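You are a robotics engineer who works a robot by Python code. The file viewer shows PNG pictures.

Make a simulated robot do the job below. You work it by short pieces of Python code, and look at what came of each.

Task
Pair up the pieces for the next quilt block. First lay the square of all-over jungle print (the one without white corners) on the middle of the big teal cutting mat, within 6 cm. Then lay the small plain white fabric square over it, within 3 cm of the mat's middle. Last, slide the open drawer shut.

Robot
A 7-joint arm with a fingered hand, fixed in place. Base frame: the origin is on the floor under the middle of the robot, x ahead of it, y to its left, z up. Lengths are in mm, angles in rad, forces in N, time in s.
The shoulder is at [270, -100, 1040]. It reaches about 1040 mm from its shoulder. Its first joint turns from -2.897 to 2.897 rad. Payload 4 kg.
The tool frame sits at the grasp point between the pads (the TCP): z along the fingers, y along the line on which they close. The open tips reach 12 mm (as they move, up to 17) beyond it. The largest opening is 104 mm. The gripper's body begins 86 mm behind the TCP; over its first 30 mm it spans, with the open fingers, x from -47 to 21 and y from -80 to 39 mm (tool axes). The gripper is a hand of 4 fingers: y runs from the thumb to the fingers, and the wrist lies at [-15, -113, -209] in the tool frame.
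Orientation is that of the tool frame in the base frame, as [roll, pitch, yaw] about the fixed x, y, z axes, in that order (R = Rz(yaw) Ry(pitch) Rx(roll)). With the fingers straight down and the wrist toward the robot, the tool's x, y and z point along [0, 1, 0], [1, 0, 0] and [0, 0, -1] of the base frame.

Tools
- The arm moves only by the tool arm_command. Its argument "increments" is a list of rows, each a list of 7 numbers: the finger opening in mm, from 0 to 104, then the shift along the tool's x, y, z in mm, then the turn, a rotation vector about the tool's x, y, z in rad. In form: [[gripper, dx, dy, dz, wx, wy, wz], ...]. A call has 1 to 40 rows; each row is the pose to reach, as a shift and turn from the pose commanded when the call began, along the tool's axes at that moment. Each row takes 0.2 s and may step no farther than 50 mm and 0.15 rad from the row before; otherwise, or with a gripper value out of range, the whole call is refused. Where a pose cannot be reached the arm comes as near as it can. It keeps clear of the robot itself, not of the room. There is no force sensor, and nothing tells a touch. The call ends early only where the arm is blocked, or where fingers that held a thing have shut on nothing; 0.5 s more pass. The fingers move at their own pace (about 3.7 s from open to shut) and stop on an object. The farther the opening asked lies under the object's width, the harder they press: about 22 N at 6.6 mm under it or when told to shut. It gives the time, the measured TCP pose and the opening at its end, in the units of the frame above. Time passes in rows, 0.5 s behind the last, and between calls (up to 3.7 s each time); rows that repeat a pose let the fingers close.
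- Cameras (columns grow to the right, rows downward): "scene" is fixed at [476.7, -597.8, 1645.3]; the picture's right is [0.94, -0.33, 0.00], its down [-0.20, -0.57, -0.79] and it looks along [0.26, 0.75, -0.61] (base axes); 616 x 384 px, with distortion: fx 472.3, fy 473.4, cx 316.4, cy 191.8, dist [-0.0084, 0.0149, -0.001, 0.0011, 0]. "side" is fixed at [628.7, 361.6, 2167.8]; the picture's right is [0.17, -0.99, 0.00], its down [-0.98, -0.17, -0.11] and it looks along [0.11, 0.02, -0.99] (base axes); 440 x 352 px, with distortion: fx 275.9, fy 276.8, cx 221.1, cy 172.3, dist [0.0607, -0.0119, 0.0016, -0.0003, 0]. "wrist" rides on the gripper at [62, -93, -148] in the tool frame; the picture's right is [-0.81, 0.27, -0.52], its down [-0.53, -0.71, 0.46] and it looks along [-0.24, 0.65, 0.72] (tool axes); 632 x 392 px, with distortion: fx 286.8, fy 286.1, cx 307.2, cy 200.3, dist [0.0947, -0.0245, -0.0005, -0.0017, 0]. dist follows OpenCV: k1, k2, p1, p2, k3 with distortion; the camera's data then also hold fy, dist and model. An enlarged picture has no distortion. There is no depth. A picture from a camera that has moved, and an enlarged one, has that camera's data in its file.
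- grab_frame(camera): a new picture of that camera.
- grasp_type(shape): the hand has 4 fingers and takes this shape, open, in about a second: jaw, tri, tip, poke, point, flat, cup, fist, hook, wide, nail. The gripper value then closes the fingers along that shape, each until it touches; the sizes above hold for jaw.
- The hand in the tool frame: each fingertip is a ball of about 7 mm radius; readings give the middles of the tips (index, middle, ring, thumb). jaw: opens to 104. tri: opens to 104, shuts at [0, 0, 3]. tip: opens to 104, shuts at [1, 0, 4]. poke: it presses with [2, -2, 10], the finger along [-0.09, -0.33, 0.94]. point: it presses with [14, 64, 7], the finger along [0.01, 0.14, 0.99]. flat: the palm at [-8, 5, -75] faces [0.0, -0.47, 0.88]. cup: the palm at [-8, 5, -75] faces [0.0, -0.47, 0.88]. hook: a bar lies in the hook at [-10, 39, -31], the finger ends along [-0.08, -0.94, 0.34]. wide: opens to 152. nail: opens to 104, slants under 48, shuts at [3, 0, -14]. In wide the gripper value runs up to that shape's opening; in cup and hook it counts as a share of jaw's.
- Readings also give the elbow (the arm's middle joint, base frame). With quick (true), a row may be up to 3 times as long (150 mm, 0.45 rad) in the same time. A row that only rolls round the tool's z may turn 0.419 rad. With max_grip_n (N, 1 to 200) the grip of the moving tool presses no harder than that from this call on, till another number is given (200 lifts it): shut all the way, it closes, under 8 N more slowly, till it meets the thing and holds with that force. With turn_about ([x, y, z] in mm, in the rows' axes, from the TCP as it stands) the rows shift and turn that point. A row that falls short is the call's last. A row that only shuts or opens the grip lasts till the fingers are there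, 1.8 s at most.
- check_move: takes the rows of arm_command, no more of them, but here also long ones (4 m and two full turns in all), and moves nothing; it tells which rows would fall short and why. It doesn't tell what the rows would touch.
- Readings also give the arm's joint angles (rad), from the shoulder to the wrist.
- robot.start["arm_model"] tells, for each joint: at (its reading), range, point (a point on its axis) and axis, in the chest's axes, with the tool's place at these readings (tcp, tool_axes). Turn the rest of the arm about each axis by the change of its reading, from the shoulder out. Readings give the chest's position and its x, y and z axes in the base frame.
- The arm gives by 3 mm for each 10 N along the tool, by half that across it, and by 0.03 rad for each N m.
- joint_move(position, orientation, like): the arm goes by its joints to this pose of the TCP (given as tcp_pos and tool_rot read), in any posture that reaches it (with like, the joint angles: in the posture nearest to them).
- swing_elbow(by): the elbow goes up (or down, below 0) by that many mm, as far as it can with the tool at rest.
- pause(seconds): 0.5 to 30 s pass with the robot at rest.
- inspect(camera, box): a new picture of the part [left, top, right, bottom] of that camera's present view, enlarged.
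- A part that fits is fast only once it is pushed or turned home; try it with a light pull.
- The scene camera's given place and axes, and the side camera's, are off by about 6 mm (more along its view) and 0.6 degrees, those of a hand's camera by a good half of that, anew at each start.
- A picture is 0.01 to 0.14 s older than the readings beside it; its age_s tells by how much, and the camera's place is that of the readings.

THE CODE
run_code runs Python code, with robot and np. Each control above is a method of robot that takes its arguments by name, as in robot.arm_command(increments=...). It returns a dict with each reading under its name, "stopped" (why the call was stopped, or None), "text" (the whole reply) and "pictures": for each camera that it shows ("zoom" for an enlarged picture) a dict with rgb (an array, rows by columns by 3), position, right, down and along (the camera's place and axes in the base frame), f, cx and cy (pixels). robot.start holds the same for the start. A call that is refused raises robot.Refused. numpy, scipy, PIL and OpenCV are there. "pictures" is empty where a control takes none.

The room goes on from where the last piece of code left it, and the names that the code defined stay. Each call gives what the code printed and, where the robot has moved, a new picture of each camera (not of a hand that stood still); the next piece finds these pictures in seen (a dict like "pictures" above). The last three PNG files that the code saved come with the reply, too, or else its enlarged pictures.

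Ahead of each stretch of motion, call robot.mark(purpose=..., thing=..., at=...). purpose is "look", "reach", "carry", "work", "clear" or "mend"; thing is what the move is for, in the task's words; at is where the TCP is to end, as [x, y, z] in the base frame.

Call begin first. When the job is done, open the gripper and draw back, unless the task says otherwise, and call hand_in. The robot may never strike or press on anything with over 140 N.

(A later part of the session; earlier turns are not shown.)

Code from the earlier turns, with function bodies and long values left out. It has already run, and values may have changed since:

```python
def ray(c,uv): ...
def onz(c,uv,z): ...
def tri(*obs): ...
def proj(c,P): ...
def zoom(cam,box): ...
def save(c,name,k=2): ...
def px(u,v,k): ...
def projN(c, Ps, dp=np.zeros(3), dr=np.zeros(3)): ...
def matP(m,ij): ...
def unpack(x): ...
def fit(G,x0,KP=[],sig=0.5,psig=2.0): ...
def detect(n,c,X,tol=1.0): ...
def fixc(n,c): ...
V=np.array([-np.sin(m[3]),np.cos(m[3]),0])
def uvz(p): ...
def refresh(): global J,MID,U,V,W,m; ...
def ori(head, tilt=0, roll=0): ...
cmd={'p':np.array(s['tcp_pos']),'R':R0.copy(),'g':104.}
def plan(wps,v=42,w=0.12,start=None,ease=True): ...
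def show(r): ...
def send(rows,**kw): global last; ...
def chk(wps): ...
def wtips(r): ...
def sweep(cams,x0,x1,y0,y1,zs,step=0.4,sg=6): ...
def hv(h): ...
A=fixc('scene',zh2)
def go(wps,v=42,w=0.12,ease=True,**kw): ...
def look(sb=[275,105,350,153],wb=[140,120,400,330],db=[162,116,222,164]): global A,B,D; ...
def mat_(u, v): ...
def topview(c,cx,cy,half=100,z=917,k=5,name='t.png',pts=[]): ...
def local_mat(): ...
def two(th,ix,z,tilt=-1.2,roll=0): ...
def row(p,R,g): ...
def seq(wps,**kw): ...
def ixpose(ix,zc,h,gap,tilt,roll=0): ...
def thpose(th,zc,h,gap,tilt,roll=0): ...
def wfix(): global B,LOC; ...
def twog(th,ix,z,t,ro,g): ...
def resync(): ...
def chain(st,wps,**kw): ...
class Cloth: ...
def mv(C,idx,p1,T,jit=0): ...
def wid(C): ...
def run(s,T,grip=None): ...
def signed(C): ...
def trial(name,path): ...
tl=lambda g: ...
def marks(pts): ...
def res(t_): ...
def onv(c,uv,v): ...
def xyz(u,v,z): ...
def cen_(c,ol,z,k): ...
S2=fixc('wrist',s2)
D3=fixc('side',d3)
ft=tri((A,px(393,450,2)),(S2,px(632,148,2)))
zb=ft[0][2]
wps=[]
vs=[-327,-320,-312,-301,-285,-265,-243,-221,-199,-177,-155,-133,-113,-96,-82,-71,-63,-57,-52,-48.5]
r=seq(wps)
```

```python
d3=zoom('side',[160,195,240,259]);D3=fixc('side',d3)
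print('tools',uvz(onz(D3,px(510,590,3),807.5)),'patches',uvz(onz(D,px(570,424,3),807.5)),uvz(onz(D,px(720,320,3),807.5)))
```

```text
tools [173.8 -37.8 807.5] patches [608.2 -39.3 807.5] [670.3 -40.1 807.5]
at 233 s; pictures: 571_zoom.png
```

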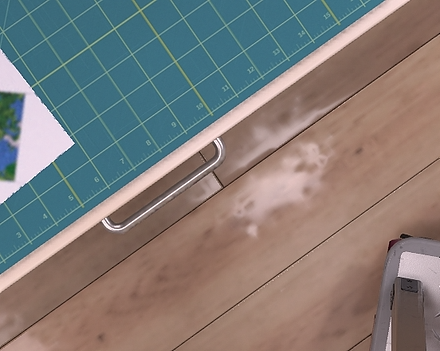

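```python
r=seq([ixpose(xyz(637,v_,0)[:2],799,54,76,6) for v_ in [-46,-44.5]]);print(uvz(wtips(r)[0]))
end=xyz(690,-190,960)
robot.mark(purpose='clear',thing='open drawer',at=[float(x) for x in end])
r=go([(cmd['p']-V*45+[0,0,10],cmd['R'],78),(end,ori(62,4),104)],v=36)
look([230,170,470,320],[170,60,470,330],[225,150,315,222])
d4=zoom('side',[181,125,217,154]);save(d4,'b.png',2)
```

```text
t 233.7 stopped None tcp [768.9, 122.9, 798.2] err [-0.4 -0.8  0.4] roterr mrad [-1.9  2.5 -4.5] gap 77.6
 tips [[0.7, 43.3, 5.0], [-8.9, -3.2, -46.5], [-25.1, -6.8, -54.7], [0.0, -46.1, 3.8]] 
 world [[793.8, 158.7, 797.8], [742.4, 86.0, 789.5]] q [0.419, 0.888, 0.815, 2.169, 0.072, -0.241, -1.009] elbow [598.8, -215.1, 1285.2]
[636.6 -46.7 797.8]
t 235.7 stopped None tcp [731.3, 17.0, 960.6] err [ 1.2 -2.6  0.6] roterr mrad [ 1.2  5.1 -0.8] gap 91.9
 tips [[-0.6, 58.3, 2.4], [-8.9, -3.2, -46.5], [-25.1, -6.8, -54.7], [-0.1, -59.4, 1.2]] 
 world [[759.2, 68.2, 962.2], [703.6, -35.3, 955.3]] q [0.998, 0.618, 1.258, 2.213, 0.023, 0.288, -1.035] elbow [443.8, -294.5, 1379.2]
at 238 s; pictures: scene, wrist, side, a.png, c.png, b.png
```

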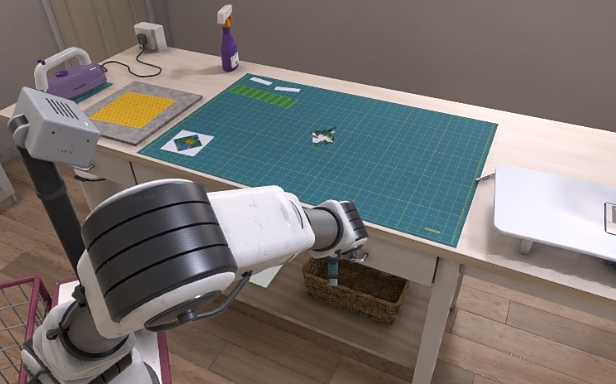

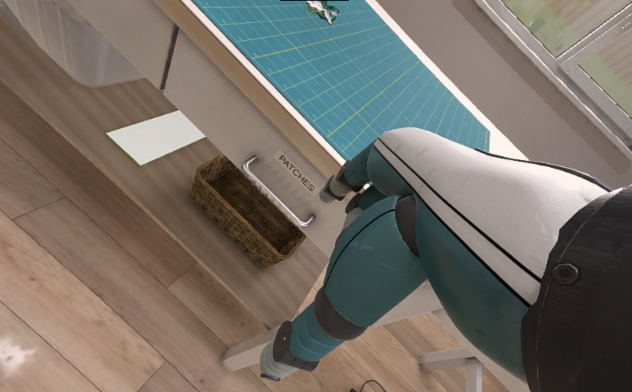

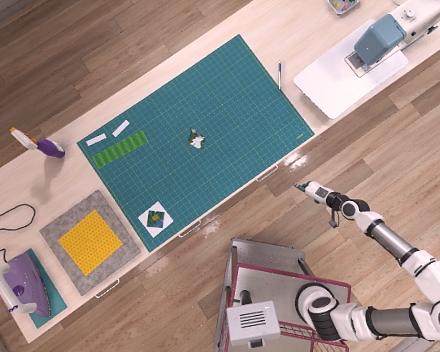

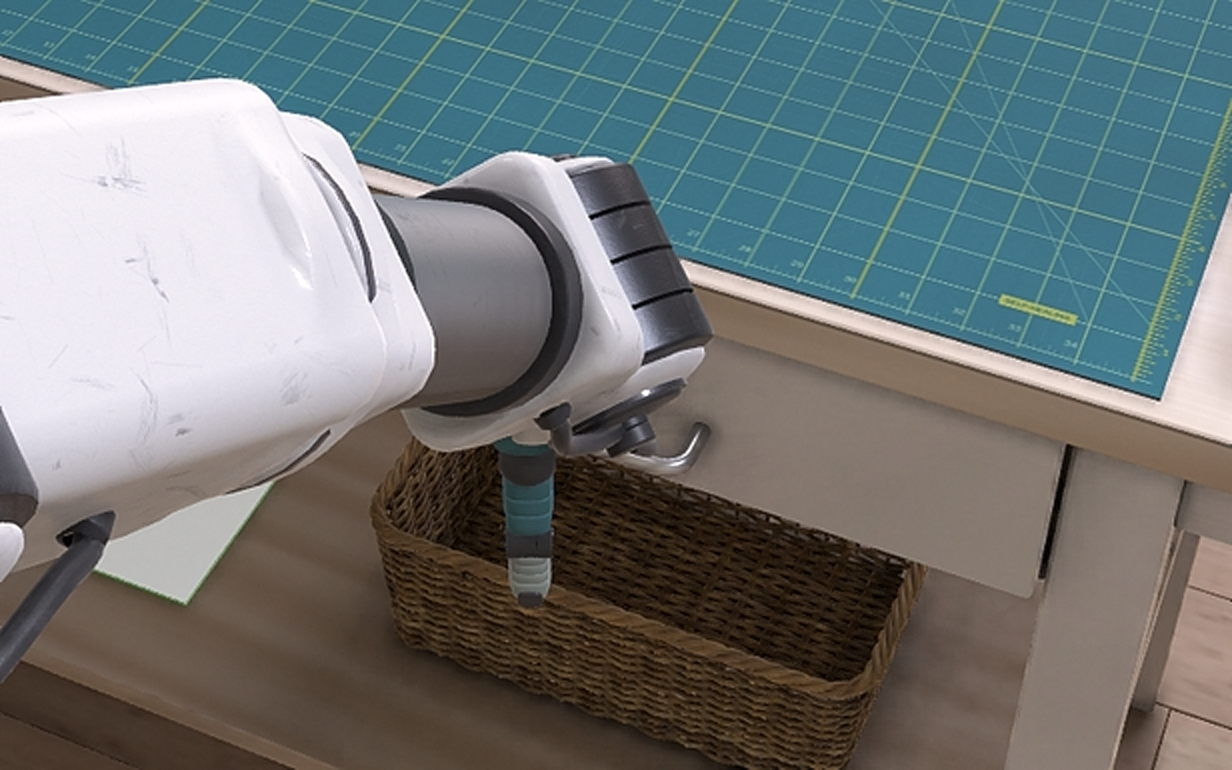

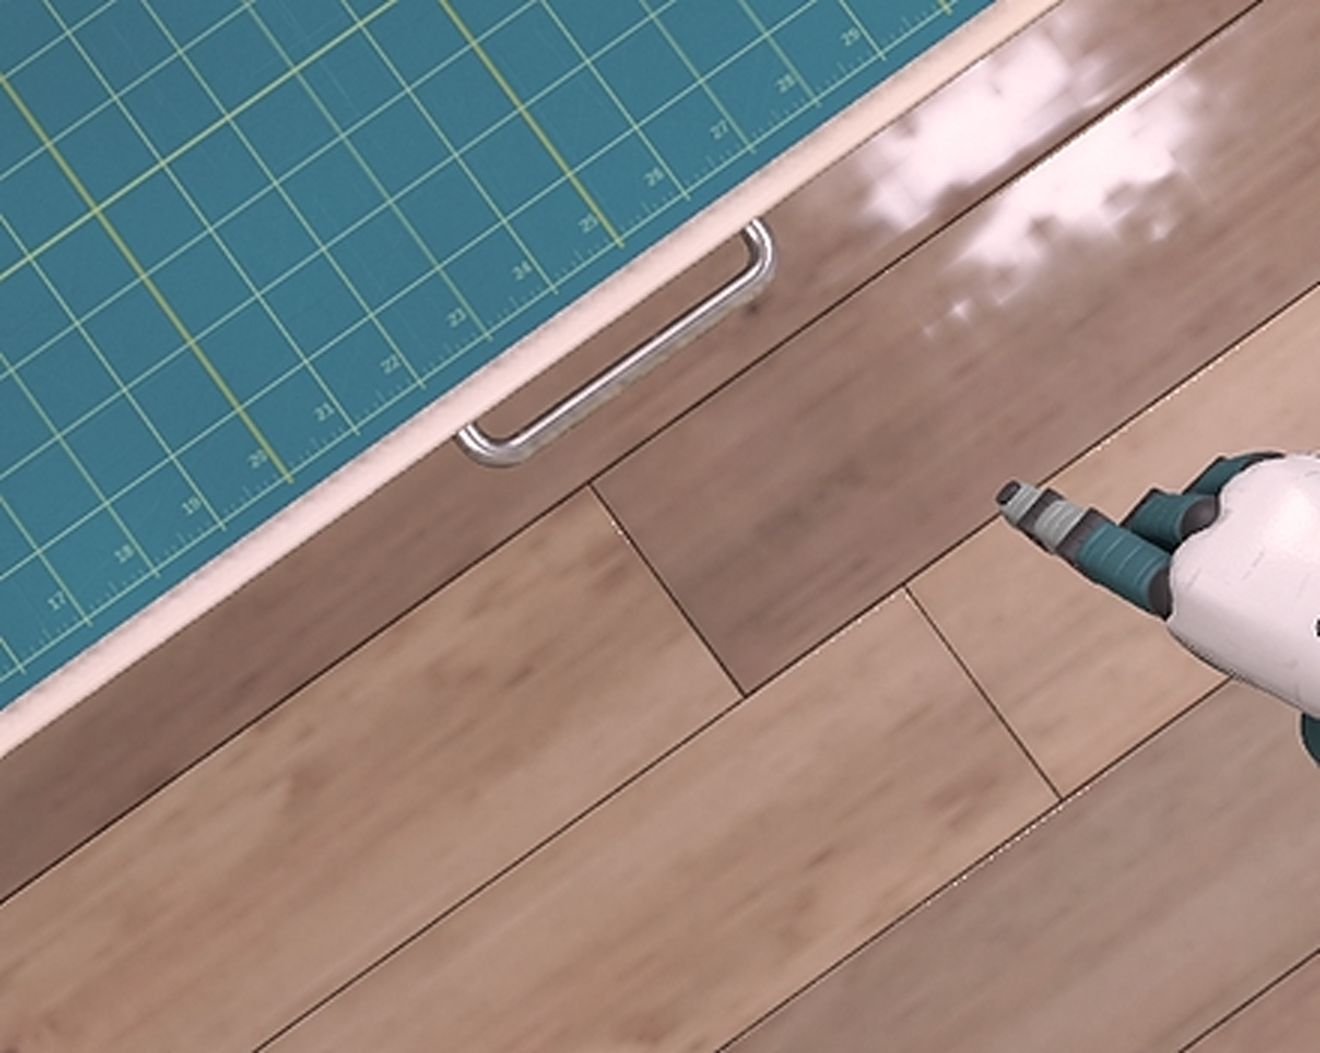

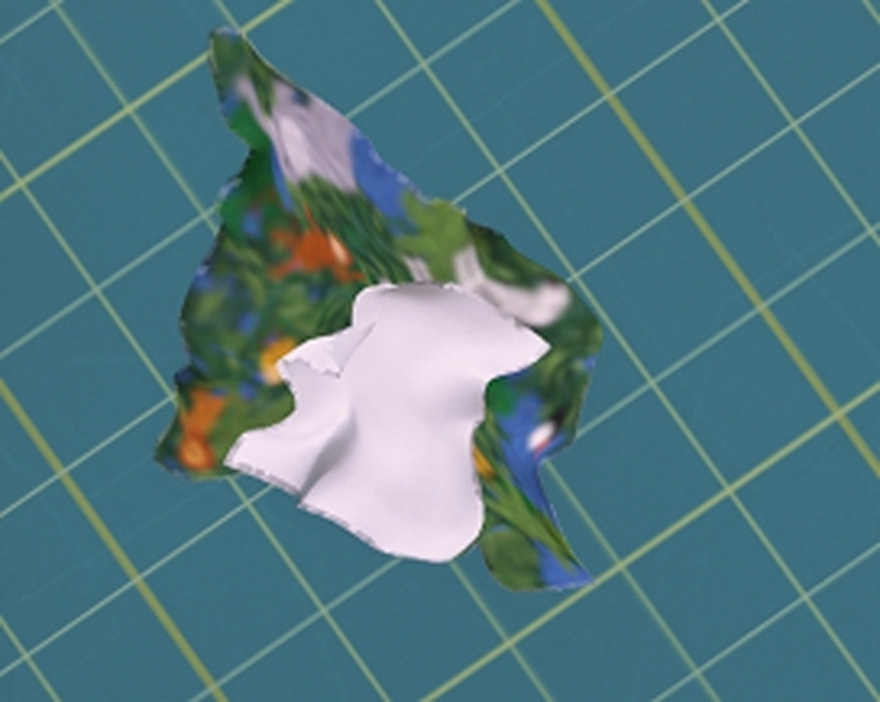

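```python
print('patches',uvz(onz(D,px(620,380,3),807.5)))
save(zoom('wrist',[130,10,230,120]),'a.png',1)
n_=robot.grab_frame(camera='side')['pictures']['side']['rgb'];o_=robot.start['pictures']['side']['rgb']
save(np.hstack([o_,n_]),'b.png',2)
```

```text
patches [630.7 -37.  807.5]
at 240 s; pictures: a.png, b.png
```

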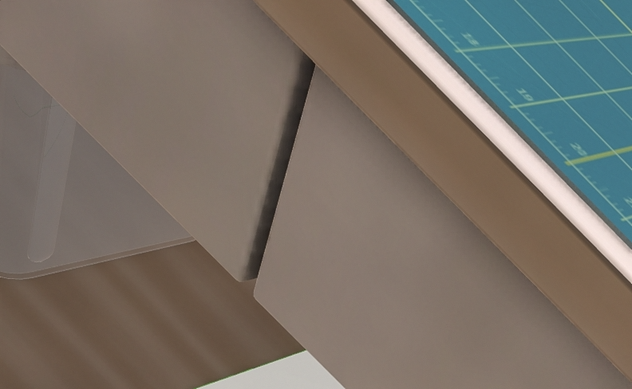

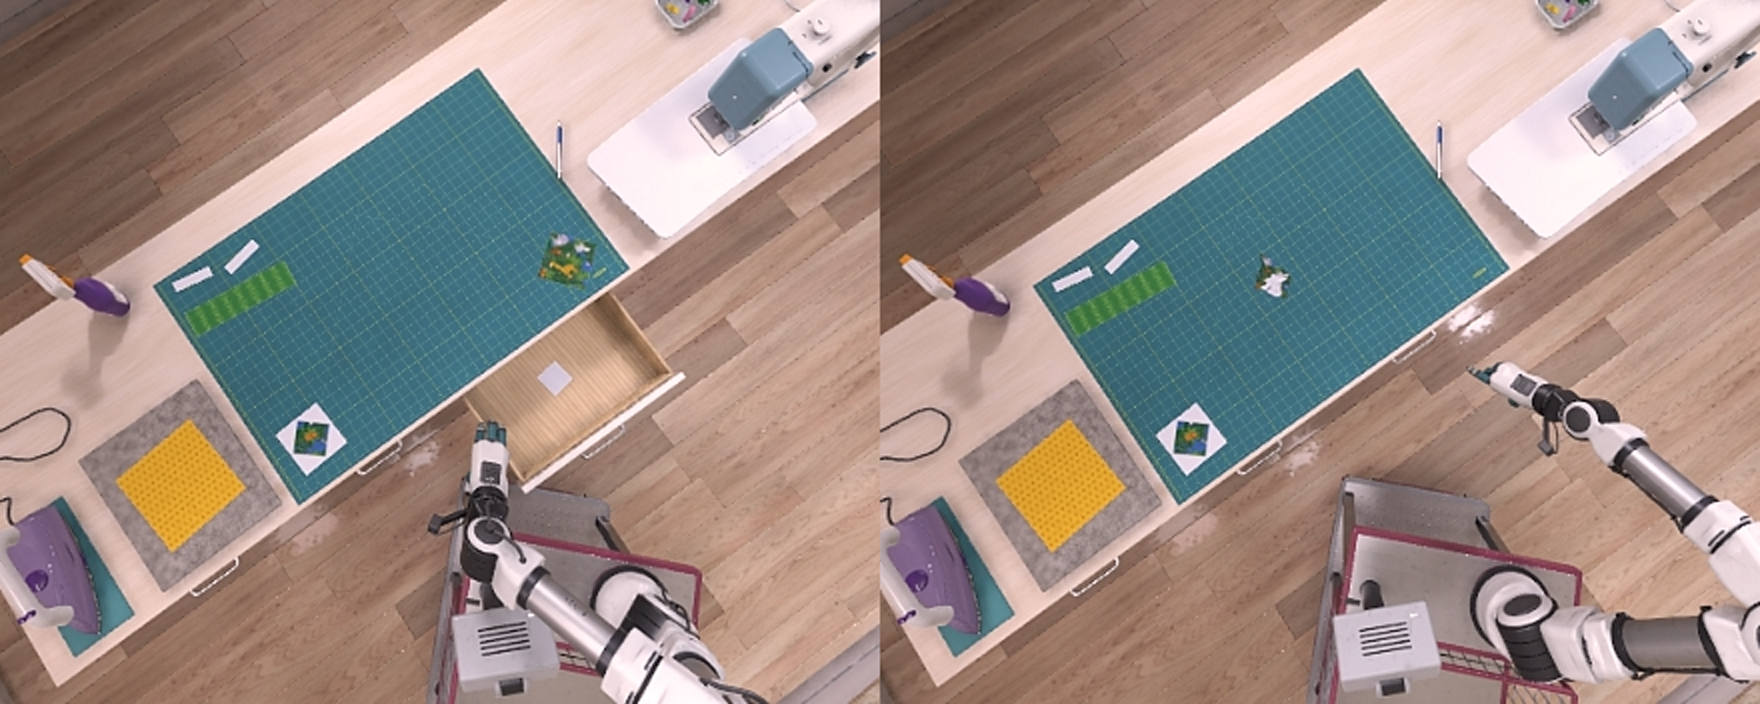

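Request:
hand_in()

```text
Handed in.
```

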